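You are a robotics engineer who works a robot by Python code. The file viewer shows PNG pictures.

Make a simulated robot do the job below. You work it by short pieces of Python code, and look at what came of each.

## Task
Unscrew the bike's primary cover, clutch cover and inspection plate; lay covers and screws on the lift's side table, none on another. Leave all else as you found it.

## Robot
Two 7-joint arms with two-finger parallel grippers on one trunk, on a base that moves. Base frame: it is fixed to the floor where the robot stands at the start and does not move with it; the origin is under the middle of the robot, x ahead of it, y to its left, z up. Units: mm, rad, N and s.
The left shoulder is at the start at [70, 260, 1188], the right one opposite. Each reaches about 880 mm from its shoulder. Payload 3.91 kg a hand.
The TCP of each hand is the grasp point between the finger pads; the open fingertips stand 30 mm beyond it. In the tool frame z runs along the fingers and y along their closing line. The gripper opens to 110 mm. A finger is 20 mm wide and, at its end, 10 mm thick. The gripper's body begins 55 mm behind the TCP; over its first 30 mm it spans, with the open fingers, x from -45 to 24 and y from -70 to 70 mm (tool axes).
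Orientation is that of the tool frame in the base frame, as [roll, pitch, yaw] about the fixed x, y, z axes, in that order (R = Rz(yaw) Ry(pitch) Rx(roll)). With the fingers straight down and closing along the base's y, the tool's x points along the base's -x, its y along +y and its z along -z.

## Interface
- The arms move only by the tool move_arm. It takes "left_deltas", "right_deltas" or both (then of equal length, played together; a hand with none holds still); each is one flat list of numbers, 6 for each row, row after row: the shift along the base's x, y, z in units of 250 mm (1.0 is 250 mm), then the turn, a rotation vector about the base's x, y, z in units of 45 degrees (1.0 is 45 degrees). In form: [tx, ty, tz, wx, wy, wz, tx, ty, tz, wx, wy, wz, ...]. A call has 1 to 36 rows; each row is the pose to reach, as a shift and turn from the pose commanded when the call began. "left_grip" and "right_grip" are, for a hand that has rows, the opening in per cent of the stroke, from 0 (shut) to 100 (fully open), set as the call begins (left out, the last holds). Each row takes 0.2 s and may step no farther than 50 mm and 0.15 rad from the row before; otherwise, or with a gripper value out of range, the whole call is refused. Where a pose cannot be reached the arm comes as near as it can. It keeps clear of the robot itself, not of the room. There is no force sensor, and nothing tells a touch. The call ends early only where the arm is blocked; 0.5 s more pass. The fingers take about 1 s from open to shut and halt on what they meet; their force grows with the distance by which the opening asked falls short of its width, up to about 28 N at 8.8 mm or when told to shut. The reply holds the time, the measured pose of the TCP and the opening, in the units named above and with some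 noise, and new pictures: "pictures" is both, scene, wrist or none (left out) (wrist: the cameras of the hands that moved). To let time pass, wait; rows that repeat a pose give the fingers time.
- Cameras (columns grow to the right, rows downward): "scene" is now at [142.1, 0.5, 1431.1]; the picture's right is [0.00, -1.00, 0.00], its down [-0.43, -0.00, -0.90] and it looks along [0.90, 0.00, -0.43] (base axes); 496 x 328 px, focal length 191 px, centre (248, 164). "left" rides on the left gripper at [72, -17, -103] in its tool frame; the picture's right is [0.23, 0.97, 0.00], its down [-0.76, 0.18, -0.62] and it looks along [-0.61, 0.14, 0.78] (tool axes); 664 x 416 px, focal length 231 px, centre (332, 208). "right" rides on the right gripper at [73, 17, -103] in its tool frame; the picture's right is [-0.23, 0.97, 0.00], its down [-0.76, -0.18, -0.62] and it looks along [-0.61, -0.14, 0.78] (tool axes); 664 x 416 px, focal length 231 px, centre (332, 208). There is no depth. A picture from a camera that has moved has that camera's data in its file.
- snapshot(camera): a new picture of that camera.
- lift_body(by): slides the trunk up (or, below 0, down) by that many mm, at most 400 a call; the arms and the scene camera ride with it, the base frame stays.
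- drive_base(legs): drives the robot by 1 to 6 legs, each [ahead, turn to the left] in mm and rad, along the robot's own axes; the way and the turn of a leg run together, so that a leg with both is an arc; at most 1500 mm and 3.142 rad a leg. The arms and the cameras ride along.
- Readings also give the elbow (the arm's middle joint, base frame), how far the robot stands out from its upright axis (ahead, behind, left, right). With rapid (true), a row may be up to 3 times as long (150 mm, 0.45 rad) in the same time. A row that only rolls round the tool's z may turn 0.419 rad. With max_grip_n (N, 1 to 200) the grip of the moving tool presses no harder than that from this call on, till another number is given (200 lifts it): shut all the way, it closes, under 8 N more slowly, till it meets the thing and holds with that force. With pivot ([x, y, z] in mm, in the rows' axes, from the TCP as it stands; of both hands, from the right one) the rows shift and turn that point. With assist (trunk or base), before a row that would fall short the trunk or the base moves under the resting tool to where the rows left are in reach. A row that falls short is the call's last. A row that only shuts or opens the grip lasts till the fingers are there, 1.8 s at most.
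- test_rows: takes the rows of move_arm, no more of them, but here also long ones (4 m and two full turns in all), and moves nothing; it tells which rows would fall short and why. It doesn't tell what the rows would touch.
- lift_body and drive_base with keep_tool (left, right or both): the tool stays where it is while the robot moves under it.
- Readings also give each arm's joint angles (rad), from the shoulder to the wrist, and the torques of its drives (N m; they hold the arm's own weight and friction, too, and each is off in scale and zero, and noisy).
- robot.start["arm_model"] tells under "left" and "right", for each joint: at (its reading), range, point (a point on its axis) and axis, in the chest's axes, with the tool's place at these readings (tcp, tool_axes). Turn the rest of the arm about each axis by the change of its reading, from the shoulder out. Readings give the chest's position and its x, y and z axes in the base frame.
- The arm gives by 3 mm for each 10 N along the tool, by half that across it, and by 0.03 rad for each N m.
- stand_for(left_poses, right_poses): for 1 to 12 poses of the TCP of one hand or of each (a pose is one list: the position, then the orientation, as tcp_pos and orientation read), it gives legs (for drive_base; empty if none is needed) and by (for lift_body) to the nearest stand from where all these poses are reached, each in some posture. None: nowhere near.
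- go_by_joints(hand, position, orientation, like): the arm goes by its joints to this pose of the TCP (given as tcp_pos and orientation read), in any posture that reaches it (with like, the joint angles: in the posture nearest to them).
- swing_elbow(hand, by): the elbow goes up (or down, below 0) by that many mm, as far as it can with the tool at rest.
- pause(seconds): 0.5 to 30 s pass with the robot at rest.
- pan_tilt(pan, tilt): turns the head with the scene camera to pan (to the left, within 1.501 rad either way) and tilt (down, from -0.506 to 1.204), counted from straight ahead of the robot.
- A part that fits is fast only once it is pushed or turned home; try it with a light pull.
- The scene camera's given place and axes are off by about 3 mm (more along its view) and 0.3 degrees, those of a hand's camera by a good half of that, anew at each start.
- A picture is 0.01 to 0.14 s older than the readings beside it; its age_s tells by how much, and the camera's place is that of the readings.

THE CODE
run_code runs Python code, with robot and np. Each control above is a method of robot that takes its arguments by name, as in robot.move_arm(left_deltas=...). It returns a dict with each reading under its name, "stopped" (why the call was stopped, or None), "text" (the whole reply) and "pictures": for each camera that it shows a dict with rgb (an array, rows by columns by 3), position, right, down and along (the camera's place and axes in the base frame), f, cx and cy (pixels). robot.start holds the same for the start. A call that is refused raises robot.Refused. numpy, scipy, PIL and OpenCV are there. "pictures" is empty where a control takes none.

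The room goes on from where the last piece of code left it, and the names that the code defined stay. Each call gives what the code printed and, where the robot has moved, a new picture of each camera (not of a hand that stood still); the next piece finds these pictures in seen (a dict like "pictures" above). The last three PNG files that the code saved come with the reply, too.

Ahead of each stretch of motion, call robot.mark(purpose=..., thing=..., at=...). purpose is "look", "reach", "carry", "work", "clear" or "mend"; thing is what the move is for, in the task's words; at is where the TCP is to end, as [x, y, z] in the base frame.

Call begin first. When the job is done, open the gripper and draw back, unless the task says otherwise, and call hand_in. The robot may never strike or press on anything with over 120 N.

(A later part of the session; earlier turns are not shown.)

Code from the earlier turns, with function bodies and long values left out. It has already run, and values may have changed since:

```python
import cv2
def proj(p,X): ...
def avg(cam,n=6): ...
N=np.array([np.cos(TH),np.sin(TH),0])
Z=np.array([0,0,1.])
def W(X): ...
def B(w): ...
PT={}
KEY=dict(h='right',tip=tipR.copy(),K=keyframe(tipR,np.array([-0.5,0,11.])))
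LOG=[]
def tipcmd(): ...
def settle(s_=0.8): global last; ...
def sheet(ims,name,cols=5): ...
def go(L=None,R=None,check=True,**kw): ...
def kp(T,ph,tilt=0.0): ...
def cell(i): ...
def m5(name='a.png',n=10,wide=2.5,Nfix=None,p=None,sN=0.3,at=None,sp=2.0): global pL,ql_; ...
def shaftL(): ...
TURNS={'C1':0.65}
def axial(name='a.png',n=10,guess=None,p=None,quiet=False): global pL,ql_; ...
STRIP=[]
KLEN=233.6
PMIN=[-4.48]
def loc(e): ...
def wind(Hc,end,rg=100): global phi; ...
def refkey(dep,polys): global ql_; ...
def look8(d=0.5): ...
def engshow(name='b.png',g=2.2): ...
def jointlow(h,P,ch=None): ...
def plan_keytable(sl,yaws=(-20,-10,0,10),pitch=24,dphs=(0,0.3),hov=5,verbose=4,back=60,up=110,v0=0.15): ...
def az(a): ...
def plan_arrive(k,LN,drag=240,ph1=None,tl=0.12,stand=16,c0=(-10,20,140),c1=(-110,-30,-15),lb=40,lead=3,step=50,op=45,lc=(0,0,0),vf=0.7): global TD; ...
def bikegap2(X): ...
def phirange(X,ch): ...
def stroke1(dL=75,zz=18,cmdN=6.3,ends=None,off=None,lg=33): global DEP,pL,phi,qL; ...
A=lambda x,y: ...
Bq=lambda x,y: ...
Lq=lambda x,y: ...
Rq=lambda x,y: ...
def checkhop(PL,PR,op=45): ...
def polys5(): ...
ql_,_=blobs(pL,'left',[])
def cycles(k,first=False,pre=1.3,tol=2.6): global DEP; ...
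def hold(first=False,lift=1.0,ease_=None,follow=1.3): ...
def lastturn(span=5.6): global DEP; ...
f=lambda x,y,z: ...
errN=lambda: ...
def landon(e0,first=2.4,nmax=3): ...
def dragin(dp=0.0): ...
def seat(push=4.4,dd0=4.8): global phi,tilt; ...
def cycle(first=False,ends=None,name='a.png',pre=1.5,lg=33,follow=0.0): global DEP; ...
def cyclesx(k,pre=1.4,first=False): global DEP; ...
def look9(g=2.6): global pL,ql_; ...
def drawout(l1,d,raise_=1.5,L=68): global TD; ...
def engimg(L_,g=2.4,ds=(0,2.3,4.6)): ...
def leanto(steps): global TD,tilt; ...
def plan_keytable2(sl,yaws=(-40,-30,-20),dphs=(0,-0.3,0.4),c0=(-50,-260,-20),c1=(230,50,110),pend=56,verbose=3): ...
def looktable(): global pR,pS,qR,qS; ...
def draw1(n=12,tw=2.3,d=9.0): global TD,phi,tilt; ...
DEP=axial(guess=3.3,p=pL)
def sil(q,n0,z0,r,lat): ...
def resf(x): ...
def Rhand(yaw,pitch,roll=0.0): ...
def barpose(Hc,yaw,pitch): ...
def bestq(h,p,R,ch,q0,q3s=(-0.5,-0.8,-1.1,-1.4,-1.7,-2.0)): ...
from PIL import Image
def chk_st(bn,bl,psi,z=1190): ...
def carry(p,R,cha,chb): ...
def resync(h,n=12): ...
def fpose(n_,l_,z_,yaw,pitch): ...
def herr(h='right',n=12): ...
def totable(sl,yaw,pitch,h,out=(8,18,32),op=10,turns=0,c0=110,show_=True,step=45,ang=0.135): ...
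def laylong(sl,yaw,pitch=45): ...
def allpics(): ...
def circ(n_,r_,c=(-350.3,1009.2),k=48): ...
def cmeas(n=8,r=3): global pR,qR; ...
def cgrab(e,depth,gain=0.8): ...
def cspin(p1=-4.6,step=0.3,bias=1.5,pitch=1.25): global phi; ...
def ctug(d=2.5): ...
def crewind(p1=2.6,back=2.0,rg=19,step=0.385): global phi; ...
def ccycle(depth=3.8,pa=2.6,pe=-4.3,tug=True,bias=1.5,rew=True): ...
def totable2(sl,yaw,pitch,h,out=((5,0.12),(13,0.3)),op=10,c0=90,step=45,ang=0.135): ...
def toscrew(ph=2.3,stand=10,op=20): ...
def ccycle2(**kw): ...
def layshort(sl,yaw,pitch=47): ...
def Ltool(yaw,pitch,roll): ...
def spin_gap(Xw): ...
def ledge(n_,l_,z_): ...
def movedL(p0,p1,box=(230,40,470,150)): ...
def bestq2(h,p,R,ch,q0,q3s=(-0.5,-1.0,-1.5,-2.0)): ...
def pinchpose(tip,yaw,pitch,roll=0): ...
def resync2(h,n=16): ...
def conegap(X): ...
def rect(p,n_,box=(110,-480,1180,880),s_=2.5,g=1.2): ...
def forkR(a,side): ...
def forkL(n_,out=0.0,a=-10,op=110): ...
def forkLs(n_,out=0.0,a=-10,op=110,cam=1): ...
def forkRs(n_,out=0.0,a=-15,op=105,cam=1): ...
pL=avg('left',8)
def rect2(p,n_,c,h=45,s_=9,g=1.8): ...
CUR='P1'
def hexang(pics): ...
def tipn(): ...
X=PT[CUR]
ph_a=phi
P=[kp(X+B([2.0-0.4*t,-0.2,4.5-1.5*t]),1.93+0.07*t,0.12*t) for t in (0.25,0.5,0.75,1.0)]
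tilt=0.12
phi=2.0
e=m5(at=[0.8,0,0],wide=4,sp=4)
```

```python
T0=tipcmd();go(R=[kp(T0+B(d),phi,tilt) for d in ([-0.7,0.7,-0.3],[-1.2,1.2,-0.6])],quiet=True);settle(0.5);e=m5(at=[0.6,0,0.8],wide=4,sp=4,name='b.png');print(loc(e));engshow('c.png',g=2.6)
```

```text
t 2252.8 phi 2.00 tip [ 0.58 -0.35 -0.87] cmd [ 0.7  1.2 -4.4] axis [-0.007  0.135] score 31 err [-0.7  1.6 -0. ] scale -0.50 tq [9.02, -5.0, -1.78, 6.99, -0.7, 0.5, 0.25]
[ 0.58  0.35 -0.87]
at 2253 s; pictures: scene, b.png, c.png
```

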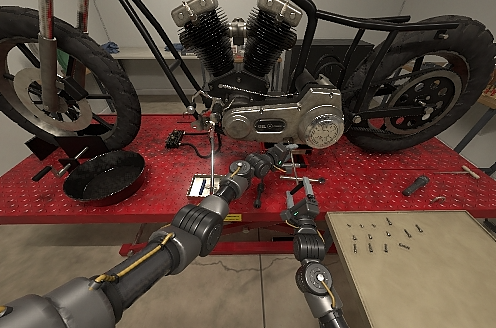

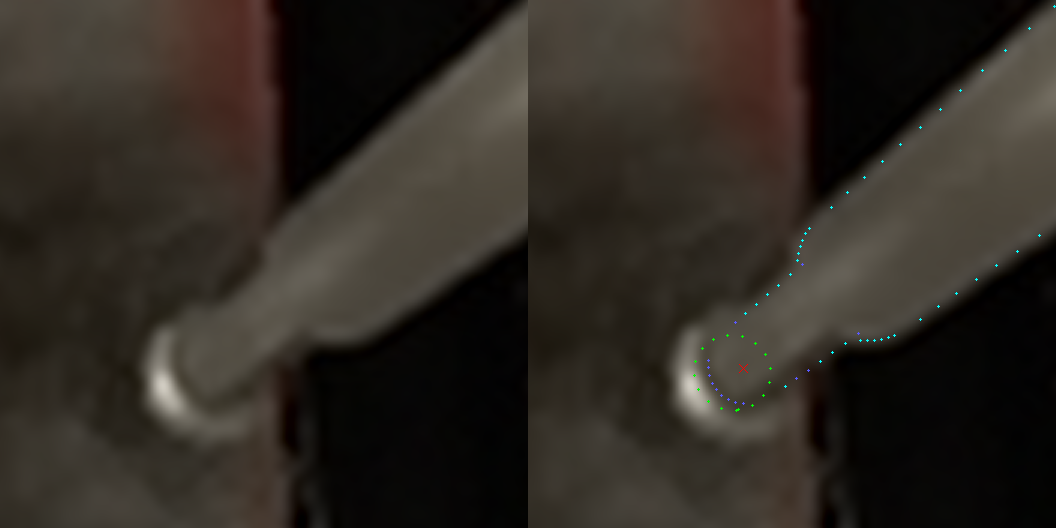

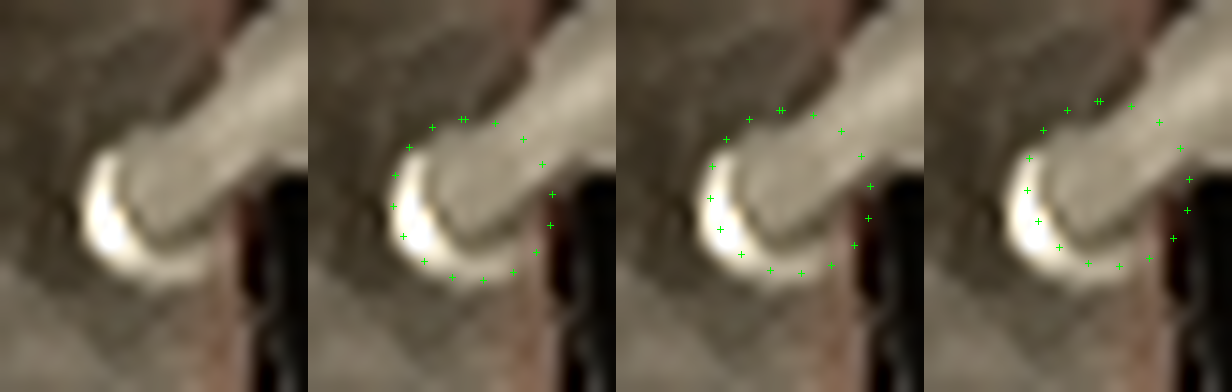

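```python
P=[kp(X+B([1.5,1.0,-3.8]),2.0,0.10),kp(X+B([2.6,0.8,-2.8]),1.98,0.07),kp(X+B([3.6,0.6,-2.0]),1.95,0.05)]+[kp(X+B([4.0,0.5,-1.8]),a,0.045) for a in np.linspace(1.87,1.4,7)]
go(R=P,quiet=True);phi=1.4;tilt=0.045;settle(0.5)
print(herr()[0].round(1));e=m5(at=[4.0+min(0,errN()+1),0,0],wide=3,sp=3,sN=0.5,name='b.png');print(loc(e));engshow('c.png',g=2.6)
```

```text
[-6.1  2.7  2.2]
t 2255.8 phi 1.40 tip [-0.27 -0.25  0.15] cmd [ 4.   0.5 -1.8] axis [-0.003  0.055] score 34 err [-5.2  2.2  0.1] scale -0.85 tq [10.73, -3.88, -0.32, 6.92, -0.75, 1.01, 0.3]
[-0.27  0.25  0.15]
at 2256 s; pictures: scene, right, b.png, c.png
```

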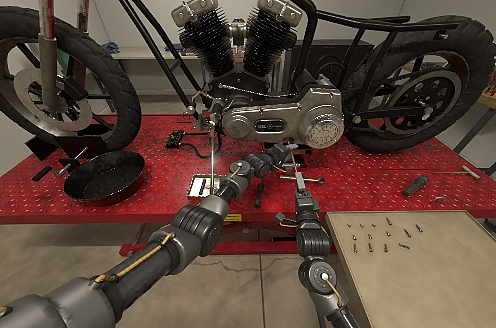

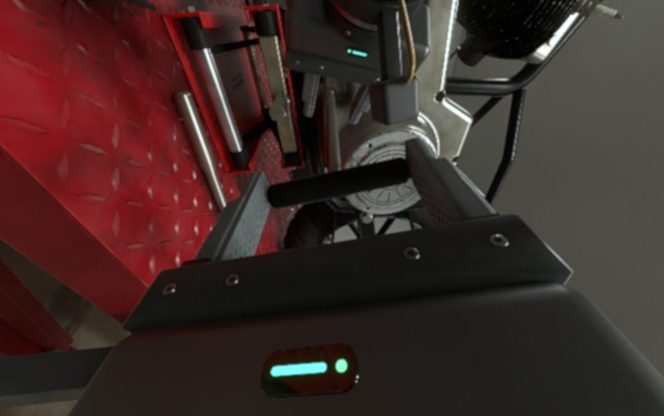

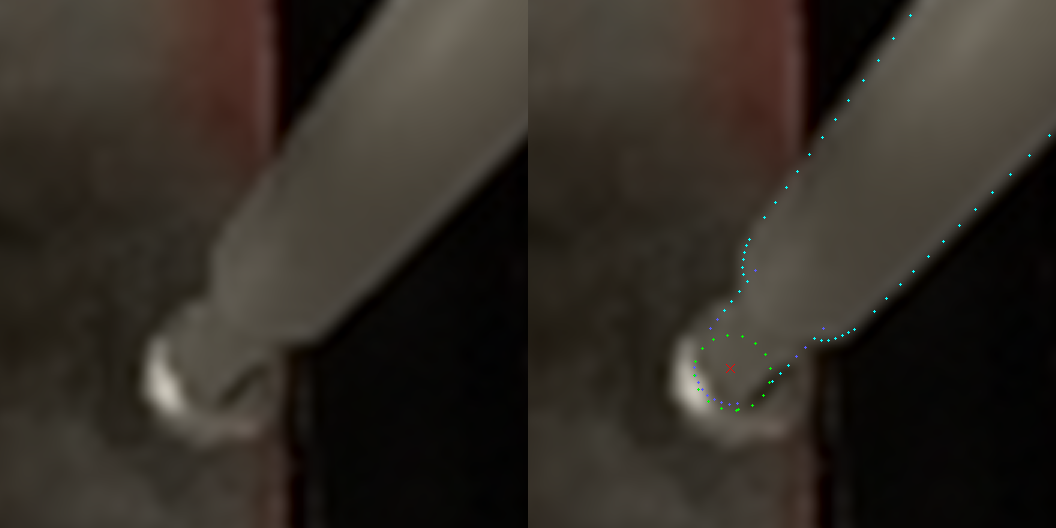

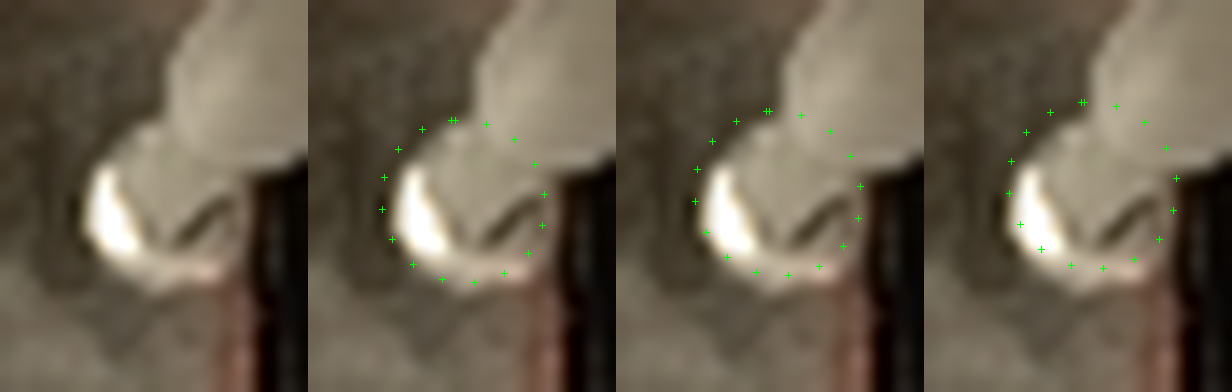

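```python
import inspect
print(PT['P1'],W(PT['P1']),PMIN,TURNS,DEP,KLEN,KEY)
print(herr()[0].round(1),errN())
e=m5(at=[0,0,0],wide=3,sp=3,sN=1.0,name='b.png');print(loc(e));engshow('c.png',g=2.6)
Image.fromarray(cv2.resize(np.asarray(pL['rgb']).astype(np.uint8),None,fx=2,fy=2)).save('a.png')
```

```text
[1003.829  -49.495  926.5  ] [ 978.  -231.6  926.5] [-3.78] {'C1': np.float64(1.6628655010999518), 'C2': 0.8276057040778557, 'C3': 0.7973662648903956, 'P6': np.float64(8.963661285480917), 'P7': np.float64(8.614692990372436), 'P8': np.float64(8.31799344846461), 'P1': np.float64(5.766361082138317), 'P5': np.float64(8.326714146114105), 'P3': np.float64(8.078510963506355), 'P4': np.float64(8.343686575296925), 'P2': np.float64(8.324946483541988)} -7.8792982792304205 233.6 {'h': 'right', 'tip': array([ -2.899,  -5.912, 257.899]), 'K': array([[ 1.   ,  0.   ,  0.009],
       [ 0.   ,  1.   , -0.024],
       [-0.009,  0.024,  1.   ]]), 'tc': array([  8.578, -89.004, 225.557]), 'ctr': array([-5. , -0.3, 24.3]), 'trusthand': True, 'L': 233.0, 'now': array([  0.,   0., 245.])}
[-6.1  2.7  2.2] -5.225619703315914
t 2255.8 phi 1.40 tip [-0.17 -0.28  0.13] cmd [ 4.   0.5 -1.8] axis [-0.004  0.055] score 34 err [-5.2  2.2  0.1] scale -0.85 tq [10.73, -3.88, -0.32, 6.92, -0.75, 1.01, 0.3]
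[-0.17  0.28  0.13]
at 2256 s; pictures: b.png, c.png, a.png
```

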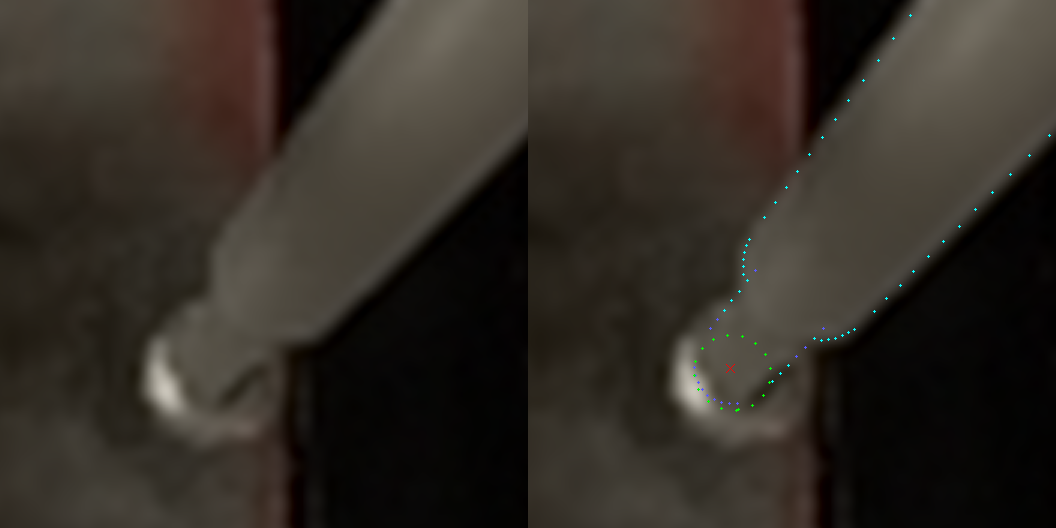

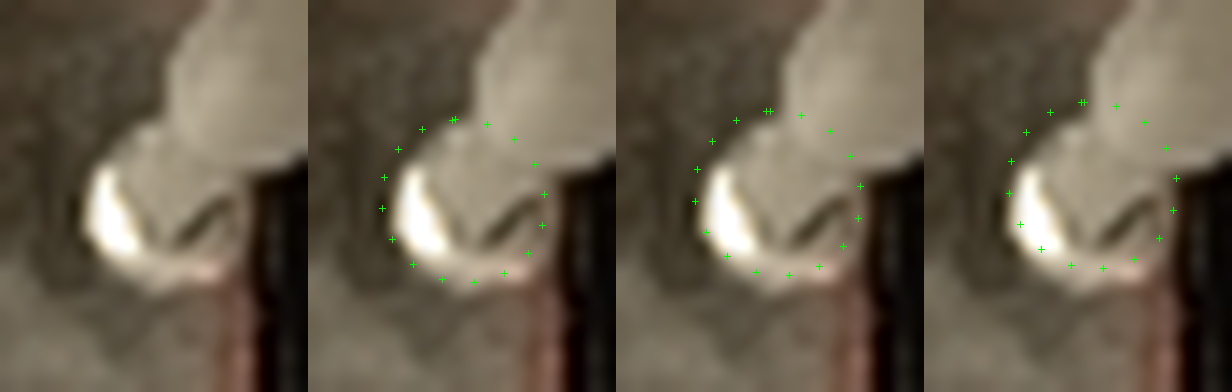

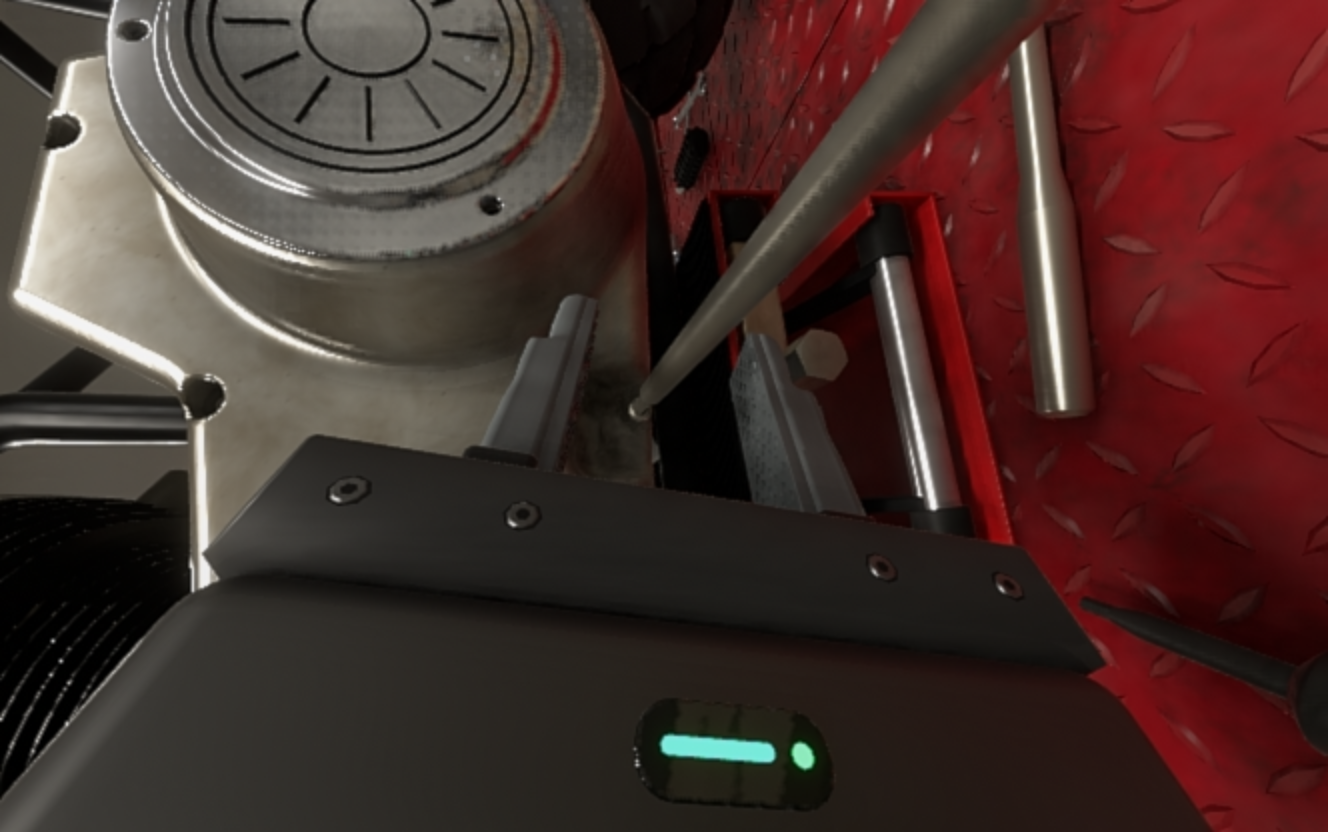

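```python
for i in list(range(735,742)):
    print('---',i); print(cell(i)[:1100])
for l in LOG:
    if l.get('cur')=='P1': print(l['t'],round(l['phi'],2),W(l['T']-PT['P1']).round(1),W(l['cmd'][0]+l['cmd'][1]@KEY['tip']-PT['P1']).round(1),l['r']['right_joint torques'][6])
```

```text
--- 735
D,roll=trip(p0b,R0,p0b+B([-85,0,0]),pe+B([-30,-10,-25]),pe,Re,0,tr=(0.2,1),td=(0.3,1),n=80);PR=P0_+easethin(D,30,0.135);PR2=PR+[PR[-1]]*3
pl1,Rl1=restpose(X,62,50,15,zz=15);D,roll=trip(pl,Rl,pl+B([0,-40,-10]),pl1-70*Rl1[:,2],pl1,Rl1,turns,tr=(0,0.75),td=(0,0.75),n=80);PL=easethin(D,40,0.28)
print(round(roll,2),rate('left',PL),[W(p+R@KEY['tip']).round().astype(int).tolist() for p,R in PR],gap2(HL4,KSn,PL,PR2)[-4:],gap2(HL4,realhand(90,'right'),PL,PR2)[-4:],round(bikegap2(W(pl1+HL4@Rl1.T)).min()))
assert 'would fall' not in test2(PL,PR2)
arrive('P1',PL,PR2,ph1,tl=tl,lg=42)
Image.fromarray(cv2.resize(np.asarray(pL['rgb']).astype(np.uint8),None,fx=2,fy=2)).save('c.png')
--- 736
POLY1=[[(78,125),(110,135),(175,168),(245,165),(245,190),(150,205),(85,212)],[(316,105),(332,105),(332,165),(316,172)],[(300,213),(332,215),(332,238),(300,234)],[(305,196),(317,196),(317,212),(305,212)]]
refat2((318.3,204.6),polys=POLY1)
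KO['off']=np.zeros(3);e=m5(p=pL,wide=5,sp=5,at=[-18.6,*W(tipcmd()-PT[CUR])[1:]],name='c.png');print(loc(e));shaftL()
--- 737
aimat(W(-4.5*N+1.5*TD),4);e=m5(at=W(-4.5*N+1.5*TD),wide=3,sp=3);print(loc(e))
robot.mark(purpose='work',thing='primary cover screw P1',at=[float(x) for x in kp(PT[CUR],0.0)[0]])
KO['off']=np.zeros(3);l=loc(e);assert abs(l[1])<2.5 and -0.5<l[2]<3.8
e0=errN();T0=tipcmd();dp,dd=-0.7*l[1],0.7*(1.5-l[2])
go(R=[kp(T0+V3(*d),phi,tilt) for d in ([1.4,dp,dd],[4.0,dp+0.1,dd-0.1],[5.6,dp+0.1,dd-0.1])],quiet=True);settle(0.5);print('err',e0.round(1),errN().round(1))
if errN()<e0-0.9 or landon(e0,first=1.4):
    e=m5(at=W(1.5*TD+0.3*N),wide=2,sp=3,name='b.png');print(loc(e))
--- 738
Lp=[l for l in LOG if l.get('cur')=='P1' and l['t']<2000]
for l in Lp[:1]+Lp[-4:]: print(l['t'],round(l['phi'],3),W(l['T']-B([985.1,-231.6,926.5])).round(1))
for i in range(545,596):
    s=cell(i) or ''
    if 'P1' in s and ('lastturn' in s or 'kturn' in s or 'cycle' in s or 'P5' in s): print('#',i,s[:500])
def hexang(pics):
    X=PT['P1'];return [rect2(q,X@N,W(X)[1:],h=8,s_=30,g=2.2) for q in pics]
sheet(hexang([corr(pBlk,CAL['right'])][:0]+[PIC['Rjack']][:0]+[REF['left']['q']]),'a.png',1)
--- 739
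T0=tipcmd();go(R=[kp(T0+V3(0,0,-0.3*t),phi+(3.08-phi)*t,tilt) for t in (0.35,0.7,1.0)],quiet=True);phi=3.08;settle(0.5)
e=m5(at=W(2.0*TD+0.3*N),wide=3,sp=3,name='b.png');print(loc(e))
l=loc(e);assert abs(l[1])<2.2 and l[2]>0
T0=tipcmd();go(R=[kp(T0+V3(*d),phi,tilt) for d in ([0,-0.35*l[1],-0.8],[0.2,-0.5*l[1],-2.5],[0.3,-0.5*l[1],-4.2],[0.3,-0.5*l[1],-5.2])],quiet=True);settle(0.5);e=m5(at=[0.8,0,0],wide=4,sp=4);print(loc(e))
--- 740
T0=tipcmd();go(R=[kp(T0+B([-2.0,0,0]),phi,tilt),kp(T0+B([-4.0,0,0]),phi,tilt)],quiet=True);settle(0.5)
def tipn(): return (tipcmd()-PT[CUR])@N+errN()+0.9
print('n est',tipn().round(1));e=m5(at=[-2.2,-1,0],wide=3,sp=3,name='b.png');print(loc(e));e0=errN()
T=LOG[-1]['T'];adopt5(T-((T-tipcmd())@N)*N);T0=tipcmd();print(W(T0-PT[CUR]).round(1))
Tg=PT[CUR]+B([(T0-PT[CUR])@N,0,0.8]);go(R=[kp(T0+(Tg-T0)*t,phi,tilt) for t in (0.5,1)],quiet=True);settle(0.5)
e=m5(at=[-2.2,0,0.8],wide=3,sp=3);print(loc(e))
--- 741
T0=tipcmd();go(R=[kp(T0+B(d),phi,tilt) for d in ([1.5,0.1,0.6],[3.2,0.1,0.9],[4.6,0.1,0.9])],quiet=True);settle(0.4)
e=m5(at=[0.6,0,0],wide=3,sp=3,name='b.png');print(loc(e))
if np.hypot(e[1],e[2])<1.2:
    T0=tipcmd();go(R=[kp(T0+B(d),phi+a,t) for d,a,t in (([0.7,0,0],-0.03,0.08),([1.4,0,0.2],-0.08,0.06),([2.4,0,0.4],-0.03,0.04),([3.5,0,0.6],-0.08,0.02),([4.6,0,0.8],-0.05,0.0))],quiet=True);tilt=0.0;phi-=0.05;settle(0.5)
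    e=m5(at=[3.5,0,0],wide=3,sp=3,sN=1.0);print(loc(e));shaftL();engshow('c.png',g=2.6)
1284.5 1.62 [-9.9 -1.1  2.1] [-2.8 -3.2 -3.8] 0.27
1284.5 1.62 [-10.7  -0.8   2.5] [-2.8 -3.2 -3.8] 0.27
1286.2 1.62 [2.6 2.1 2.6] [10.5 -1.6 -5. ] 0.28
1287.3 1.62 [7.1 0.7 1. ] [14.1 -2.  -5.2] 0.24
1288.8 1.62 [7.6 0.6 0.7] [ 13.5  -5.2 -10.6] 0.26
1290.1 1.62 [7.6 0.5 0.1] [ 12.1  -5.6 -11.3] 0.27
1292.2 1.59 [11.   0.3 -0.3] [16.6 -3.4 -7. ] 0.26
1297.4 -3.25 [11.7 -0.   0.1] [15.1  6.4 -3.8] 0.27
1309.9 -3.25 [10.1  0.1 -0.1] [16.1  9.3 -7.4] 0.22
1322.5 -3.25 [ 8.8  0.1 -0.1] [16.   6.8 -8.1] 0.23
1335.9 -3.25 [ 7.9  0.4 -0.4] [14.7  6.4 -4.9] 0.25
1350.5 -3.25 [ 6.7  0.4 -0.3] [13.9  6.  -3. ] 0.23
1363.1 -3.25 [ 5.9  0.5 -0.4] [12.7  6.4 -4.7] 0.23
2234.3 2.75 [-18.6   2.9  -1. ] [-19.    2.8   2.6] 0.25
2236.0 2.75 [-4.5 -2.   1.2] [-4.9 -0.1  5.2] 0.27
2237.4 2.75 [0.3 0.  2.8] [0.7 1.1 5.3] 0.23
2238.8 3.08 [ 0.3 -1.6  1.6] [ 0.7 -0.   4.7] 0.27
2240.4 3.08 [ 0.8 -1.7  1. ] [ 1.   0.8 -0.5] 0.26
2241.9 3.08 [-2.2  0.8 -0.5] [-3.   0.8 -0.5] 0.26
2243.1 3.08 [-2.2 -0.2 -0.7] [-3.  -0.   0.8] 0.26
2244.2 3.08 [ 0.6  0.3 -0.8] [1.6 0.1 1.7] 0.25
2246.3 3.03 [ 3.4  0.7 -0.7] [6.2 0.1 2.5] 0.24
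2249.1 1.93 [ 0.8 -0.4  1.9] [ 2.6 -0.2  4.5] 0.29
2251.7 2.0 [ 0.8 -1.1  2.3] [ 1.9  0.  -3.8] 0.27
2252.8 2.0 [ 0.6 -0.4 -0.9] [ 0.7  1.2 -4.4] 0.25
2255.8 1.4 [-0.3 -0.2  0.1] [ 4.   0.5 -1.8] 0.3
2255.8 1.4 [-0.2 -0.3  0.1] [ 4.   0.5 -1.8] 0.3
at 2256 s; pictures: none, as the robot has not moved
```

```python
Lp=[l for l in LOG if l.get('cur')=='P1' and l['t']>2230]
ims=[]
pL=avg('left',24)
for l in Lp[:1]+Lp[4:-1]+[dict(V={'left':pL},t=0,phi=phi)]:
    p=l['V']['left'];im=np.asarray(p['rgb'],np.float32)[194:216,308:330]
    im=cv2.resize(np.clip((im-30)*2.6,0,255).astype(np.uint8),None,fx=14,fy=14,interpolation=cv2.INTER_LANCZOS4)
    cv2.putText(im,'%.1f ph%.2f'%(l['t'],l['phi']),(4,16),0,0.55,(0,255,0),1);ims.append(im)
sheet(ims,'a.png',4)
Lq=[l for l in LOG if l.get('cur')=='P1' and l['t']<2000]
ims=[]
for l in Lq[1:]:
    p=l['V']['left'];u=proj(l['ql'],B([985.1,-231.6,926.5]));x,y=int(u[0]),int(u[1]);im=np.asarray(p['rgb'],np.float32)[y-11:y+11,x-11:x+11]
    im=cv2.resize(np.clip((im-30)*2.6,0,255).astype(np.uint8),None,fx=14,fy=14,interpolation=cv2.INTER_LANCZOS4)
    cv2.putText(im,'%.1f ph%.2f'%(l['t'],l['phi']),(4,16),0,0.55,(0,255,0),1);ims.append(im)
sheet(ims,'b.png',4)
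```

```text
at 2256 s; pictures: a.png, b.png
```

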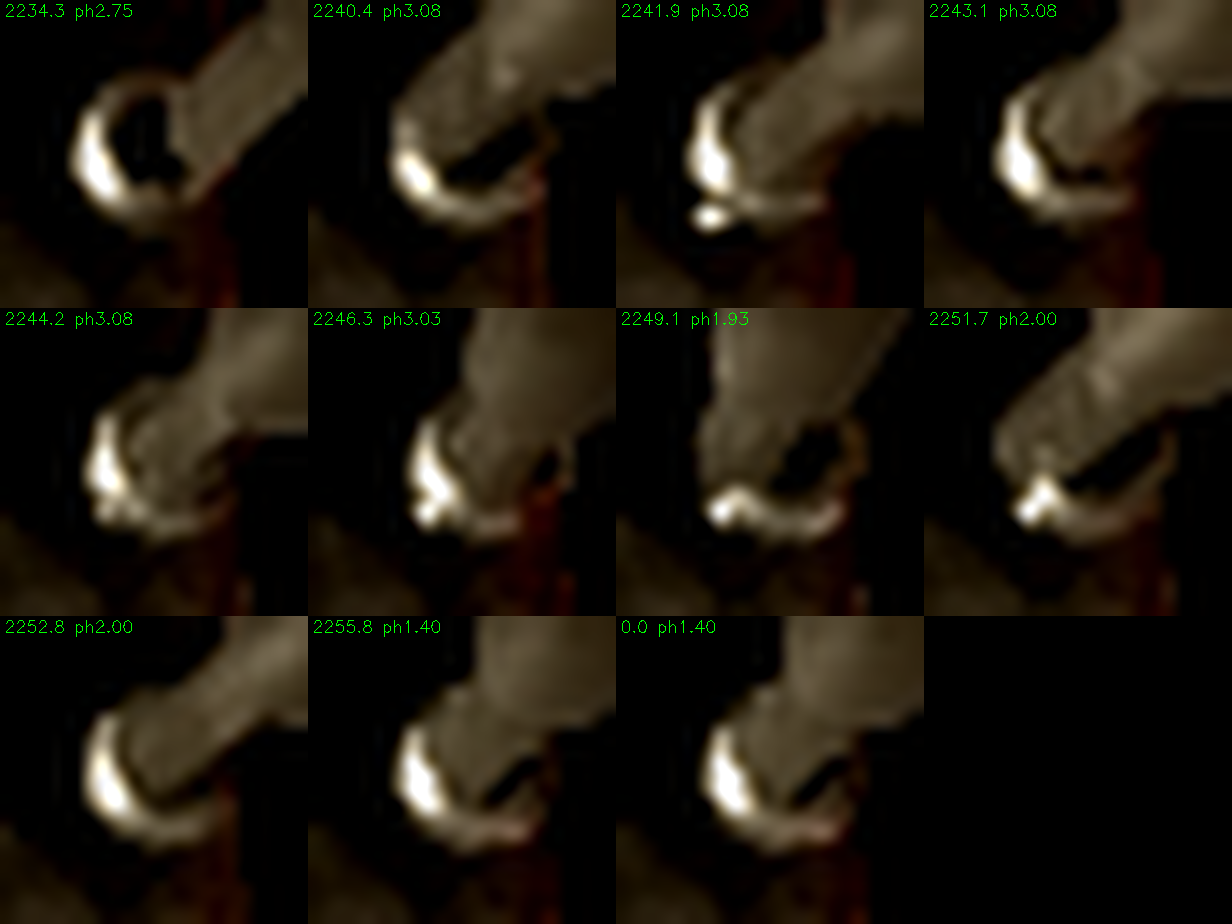

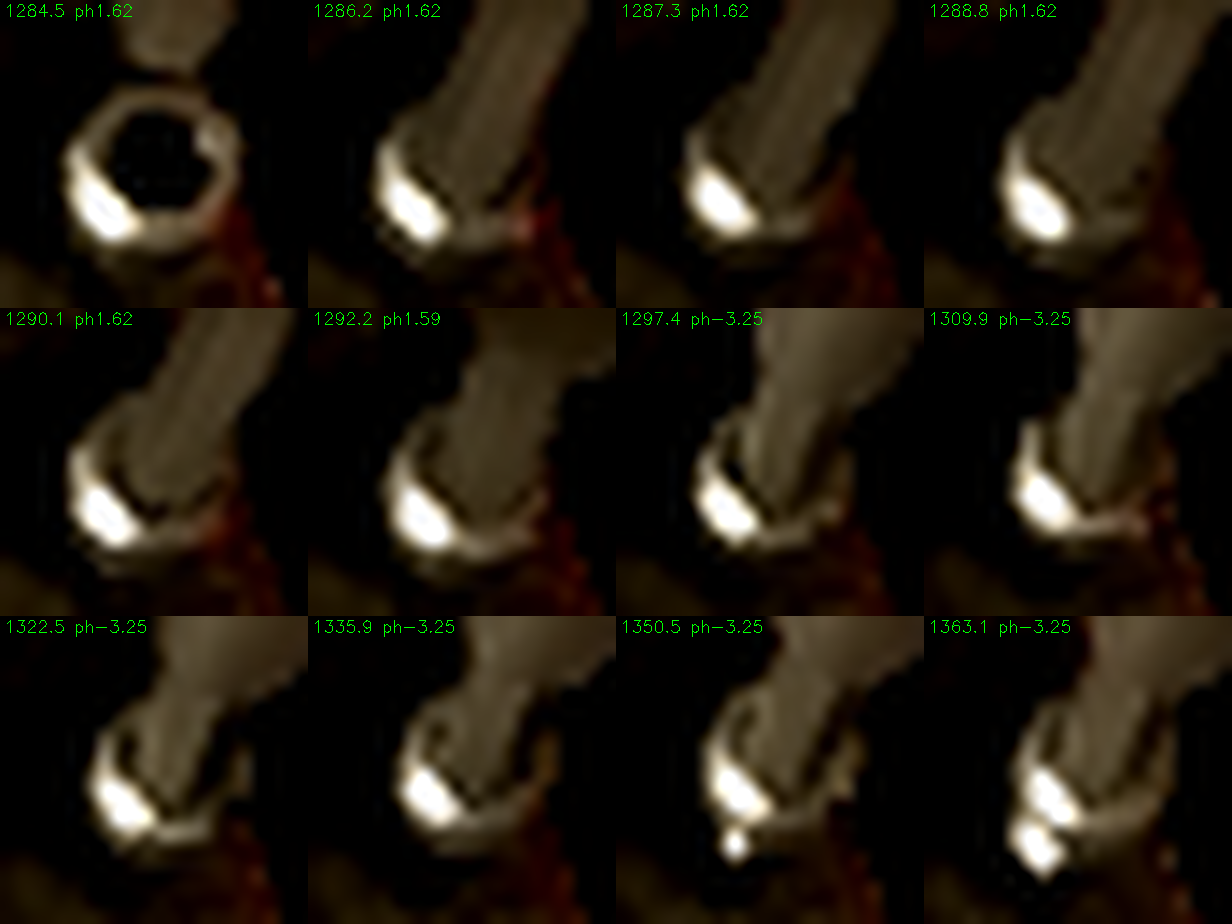

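```python
import re
for k in ('P6','P7','P8','P5','P3','P4','P2'):
    ll=[l for l in LOG if l.get('cur')==k]
    print(k,[(round(l['t']),round(l['phi'],2),round(float((l['T']-PT[k])@N),1)) for l in ll][:12])
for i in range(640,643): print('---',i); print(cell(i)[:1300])
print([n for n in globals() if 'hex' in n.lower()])
```

```text
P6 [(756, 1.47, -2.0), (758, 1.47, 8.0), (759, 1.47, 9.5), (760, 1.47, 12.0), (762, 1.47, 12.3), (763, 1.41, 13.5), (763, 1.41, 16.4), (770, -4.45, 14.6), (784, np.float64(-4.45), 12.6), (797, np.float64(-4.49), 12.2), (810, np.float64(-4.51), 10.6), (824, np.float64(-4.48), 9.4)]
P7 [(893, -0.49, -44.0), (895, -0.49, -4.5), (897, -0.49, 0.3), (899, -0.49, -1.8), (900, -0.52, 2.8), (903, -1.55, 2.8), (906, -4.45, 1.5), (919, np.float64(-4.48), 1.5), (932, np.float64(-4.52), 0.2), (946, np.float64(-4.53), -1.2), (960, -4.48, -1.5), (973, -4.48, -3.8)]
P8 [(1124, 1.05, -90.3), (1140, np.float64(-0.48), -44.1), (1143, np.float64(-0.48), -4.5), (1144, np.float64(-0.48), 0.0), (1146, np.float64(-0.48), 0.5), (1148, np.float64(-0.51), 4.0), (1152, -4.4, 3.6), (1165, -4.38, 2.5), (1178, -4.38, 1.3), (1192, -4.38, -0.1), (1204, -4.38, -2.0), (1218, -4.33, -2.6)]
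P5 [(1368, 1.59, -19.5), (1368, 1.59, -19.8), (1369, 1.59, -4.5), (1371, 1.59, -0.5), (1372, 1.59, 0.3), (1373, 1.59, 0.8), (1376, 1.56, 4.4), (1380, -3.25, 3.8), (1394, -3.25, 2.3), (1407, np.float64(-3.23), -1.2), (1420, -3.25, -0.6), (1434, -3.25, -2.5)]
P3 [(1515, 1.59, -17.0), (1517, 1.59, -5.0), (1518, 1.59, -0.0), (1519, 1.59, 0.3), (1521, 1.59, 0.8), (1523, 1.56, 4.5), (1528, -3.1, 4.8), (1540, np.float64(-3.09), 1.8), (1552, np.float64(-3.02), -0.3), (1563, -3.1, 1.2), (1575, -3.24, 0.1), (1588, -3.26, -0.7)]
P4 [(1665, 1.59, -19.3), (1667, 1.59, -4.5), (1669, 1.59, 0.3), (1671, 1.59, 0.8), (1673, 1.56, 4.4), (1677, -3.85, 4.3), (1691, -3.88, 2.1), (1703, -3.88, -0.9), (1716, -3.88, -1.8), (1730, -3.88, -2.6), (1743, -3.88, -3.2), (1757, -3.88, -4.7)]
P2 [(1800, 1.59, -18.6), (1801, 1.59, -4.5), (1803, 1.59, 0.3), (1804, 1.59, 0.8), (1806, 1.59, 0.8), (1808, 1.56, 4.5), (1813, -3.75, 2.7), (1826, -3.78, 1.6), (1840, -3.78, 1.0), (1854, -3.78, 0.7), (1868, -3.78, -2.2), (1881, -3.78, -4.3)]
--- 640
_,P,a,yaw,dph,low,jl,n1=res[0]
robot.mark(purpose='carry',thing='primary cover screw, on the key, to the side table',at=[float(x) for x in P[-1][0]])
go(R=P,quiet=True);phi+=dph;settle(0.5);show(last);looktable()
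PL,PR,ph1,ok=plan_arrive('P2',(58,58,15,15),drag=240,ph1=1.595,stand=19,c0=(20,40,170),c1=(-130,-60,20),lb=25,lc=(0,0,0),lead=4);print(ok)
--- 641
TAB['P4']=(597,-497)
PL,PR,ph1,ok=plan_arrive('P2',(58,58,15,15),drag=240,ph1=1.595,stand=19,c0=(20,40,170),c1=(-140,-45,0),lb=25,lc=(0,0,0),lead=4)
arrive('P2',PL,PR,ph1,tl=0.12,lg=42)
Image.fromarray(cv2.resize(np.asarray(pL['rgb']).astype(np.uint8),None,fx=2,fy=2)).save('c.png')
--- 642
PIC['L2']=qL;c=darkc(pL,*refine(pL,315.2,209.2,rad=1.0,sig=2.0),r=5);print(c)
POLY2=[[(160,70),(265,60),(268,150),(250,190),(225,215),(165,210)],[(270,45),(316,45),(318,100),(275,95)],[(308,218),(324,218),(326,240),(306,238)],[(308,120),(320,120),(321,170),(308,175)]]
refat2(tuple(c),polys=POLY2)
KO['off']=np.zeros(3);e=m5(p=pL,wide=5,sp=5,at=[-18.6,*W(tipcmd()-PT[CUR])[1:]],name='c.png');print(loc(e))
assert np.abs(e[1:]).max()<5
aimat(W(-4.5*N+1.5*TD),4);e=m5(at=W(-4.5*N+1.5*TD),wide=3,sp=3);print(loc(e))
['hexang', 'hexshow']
at 2256 s; pictures: none, as the robot has not moved
```

```python
X=PT['P1'];robot.mark(purpose='work',thing='primary cover screw P1: seat the key',at=[float(x) for x in kp(X+4*N,1.6)[0]])
seq=[((3.0,0.5,-1.9),1.40,0.06),((2.0,0.4,-2.0),1.42,0.08),((1.7,0.3,-2.0),1.50,0.09),((1.7,0.3,-1.9),1.57,0.08),((2.0,0.3,-1.5),1.62,0.06),((2.6,0.3,-0.9),1.64,0.035),((3.4,0.3,-0.2),1.62,0.01),((4.0,0.3,0.4),1.58,0.0)]
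go(R=[kp(X+B(d),a,t) for d,a,t in seq],quiet=True);phi=1.58;tilt=0.0;settle(0.5)
print(herr()[0].round(1),errN());e=m5(at=[4.0+min(0,errN()+1),0,0],wide=3,sp=3,sN=0.5,name='b.png');print(loc(e));engshow('c.png',g=2.6)
```

```text
[-3.6  3.   1.8] -5.046807452929481
t 2258.2 phi 1.58 tip [-0.06 -0.5  -0.27] cmd [4.  0.3 0.4] axis [-0.008  0.003] score 36 err [-5.   2.1 -2.2] scale -1.10 tq [11.44, -4.15, 0.03, 7.11, -0.42, 1.36, 0.27]
[-0.06  0.5  -0.27]
at 2258 s; pictures: scene, right, b.png, c.png
```

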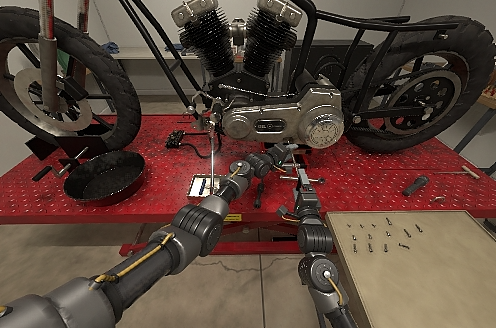

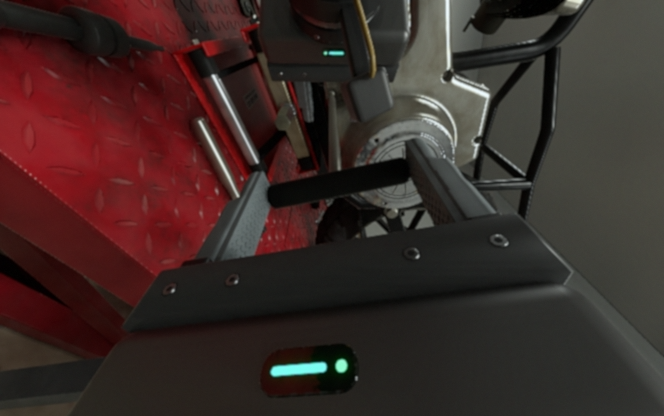

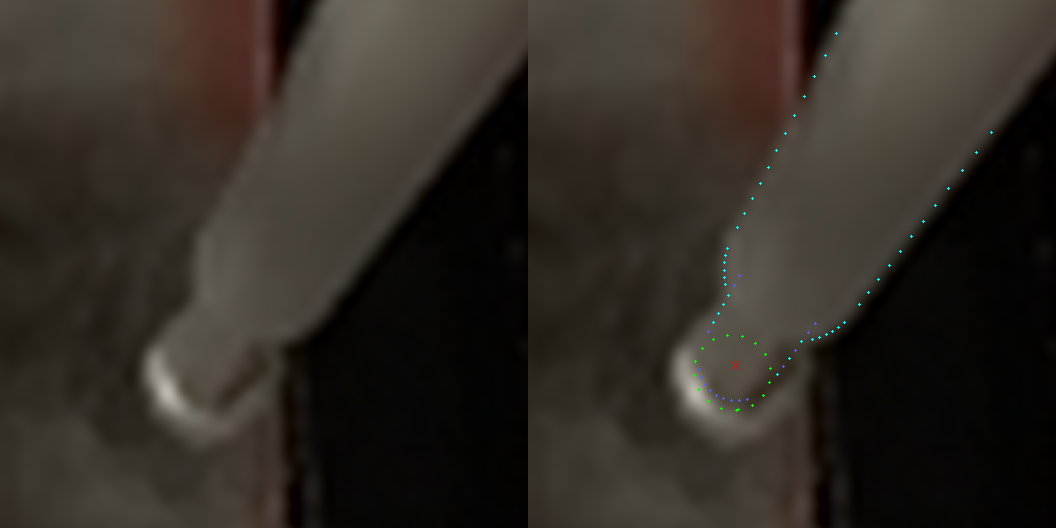

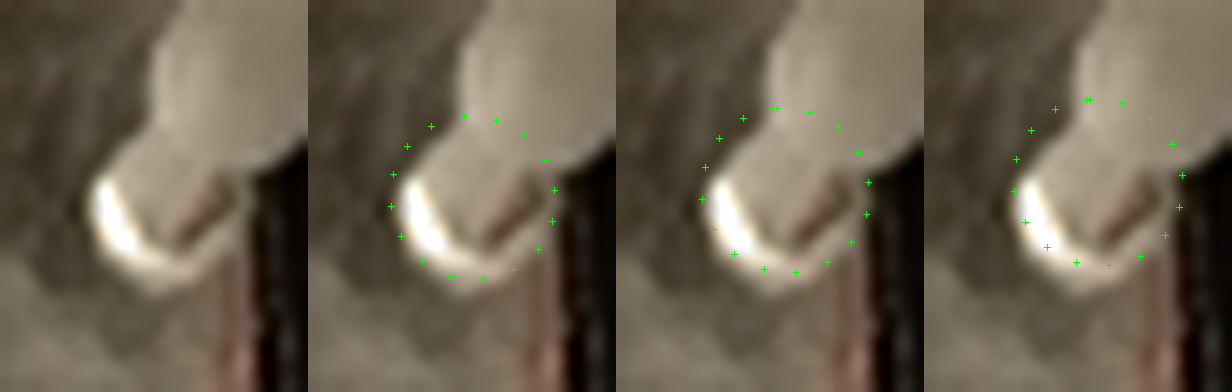

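```python
v=W(ql_['position']-X);print(v.round(1),np.degrees(np.arctan2(np.hypot(v[1],v[2]),-v[0])))
for l in [l for l in LOG if l.get('cur')=='P1' and l['t']<2000][-7:]:
    v=W(l['ql']['position']-X);print(l['t'],v.round(1),np.degrees(np.arctan2(np.hypot(v[1],v[2]),-v[0])).round(1))
STRIP.clear();print(axial(guess=2.0,p=pL));LOG.pop()
```

```text
[-190.2   36.6   26.4] 13.341196706457309
1292.2 [-157.9   44.8   45.5] 22.0
1297.4 [-185.5   45.8   47. ] 19.5
1309.9 [-185.5   45.8   47. ] 19.5
1322.5 [-185.5   45.8   47. ] 19.5
1335.9 [-185.5   45.8   47. ] 19.5
1350.5 [-185.5   45.8   47. ] 19.5
1363.1 [-185.5   45.8   47. ] 19.5
t 2258.2 turns 5.77 tip [-0.77  0.09 -1.93] score 45 cmdN 4.0 errR [-5.   2.1 -2.2] grips 46.5 89.6
-0.7744449428666013
at 2258 s; pictures: a.png
```

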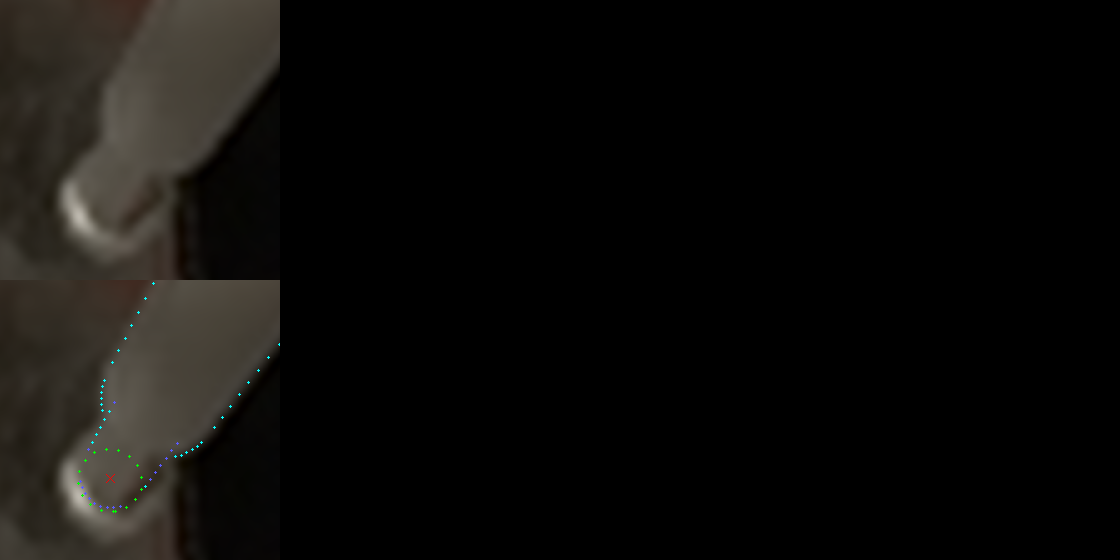

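```python
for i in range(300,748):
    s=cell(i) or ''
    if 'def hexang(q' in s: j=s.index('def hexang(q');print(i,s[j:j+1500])
ims=[]
for k,t in (('P1',1284.5),('P5',1367.5),('P3',1515.0),('P4',1665.1),('P2',1800),('P1',2234.3)):
    l=min([l for l in LOG if l.get('cur')==k],key=lambda l:abs(l['t']-t));Xk=PT[k] if t>1300 else B([985.1,-231.6,926.5])
    q=dict(l['ql']);q['rgb']=l['V']['left']['rgb'];ims.append(rect2(q,Xk@N,W(Xk)[1:],h=7,s_=28,g=2.6))
sheet(ims,'a.png',3)
```

```text
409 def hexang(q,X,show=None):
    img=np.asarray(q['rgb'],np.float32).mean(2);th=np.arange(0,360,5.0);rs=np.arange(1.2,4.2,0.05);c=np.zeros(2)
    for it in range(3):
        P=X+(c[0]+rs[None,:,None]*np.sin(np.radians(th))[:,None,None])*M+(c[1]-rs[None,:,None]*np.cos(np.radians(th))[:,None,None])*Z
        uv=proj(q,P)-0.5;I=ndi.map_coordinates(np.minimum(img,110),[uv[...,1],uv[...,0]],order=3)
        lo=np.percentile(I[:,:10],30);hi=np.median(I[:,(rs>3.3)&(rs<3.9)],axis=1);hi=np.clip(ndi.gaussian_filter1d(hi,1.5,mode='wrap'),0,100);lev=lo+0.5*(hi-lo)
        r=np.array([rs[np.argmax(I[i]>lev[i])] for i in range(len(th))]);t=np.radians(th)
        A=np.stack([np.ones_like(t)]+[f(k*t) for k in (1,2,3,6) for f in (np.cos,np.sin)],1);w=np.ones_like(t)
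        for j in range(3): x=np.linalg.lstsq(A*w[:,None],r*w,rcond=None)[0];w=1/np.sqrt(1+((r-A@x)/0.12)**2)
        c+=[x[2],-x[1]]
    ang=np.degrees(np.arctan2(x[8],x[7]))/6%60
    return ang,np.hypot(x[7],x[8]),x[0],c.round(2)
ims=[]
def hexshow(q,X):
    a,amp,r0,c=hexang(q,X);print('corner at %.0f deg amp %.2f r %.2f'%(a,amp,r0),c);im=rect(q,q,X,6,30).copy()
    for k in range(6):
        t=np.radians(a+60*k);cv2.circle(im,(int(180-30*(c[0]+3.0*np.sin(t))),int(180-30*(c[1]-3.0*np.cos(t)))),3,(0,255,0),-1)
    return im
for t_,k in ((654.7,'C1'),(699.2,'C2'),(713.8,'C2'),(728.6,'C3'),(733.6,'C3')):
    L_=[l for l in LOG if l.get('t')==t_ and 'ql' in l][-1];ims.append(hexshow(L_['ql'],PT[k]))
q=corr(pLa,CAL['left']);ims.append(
at 2258 s; pictures: a.png
```

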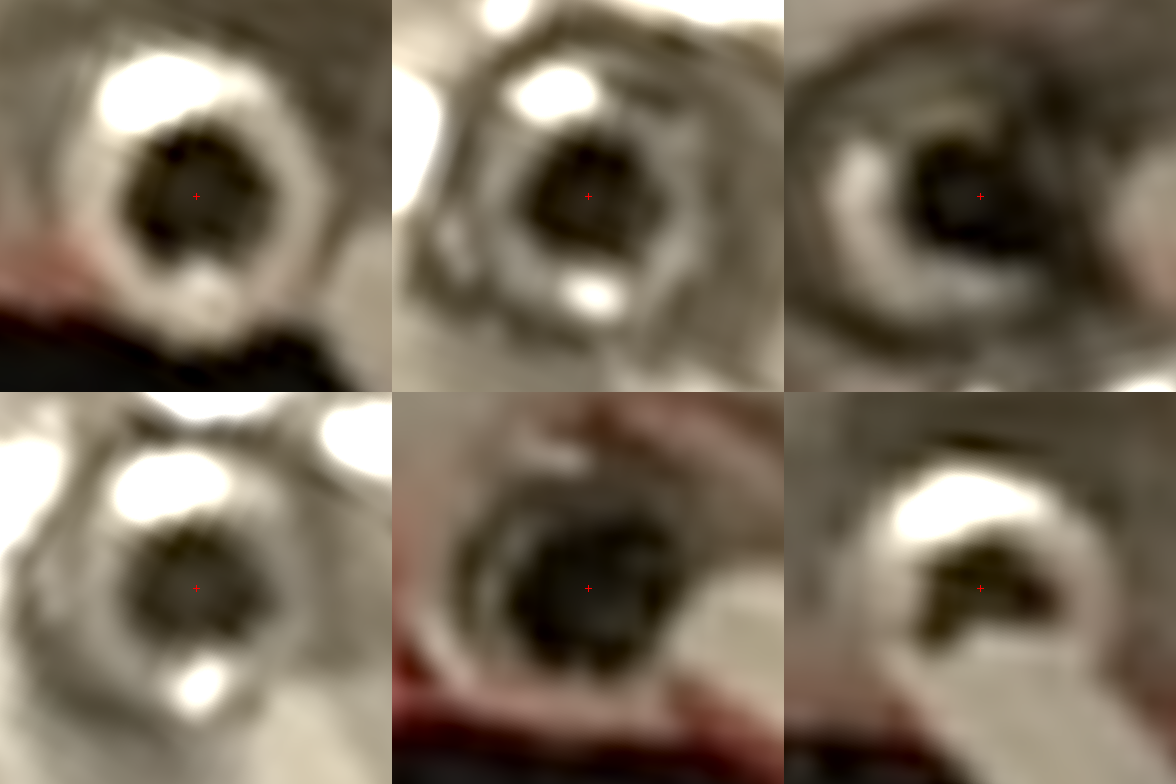

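```python
def peck(step=-0.21,n=5,lat=(0.2,-1.3),lo=0.3,hi=3.6):
    global phi,tilt
    for i in range(n):
        a=phi;seq=[((lo+0.6,lat[0],lat[1]+0.6),a,0.035),((lo,lat[0],lat[1]),a+0.3*step,0.06),((lo,lat[0],lat[1]),a+step,0.07),((lo+1.2,lat[0],lat[1]+0.3),a+step,0.05),((hi-0.8,lat[0],lat[1]+1.2),a+step,0.02),((hi,lat[0],lat[1]+1.7),a+step,0.0)]
        go(R=[kp(X+B(d),p_,t) for d,p_,t in seq],quiet=True);phi=a+step;tilt=0.0
        en=errN();e=m5(at=[hi+min(0,en+1),0,0],wide=3,sp=3,sN=0.5,name='b.png')
        if en>-2.6: return True
        if np.hypot(e[1]+0.3,e[2])>1.3: return False
    return False
print(peck());engshow('c.png',g=2.6)
```

```text
t 2259.8 phi 1.37 tip [ 1.   -0.63  0.26] cmd [3.6 0.2 0.4] axis [-0.009  0.007] score 37 err [-3.6  3.9 -0.9] scale -0.92 tq [10.68, -4.19, -0.03, 7.19, -0.29, 1.06, 0.25]
t 2261.4 phi 1.16 tip [0.22 0.36 1.14] cmd [3.6 0.2 0.4] axis [-0.005  0.012] score 39 err [-4.3  3.3 -2.3] scale -0.90 tq [10.88, -3.09, 0.4, 6.81, -0.25, 1.35, 0.31]
False
at 2261 s; pictures: scene, right, b.png, c.png
```

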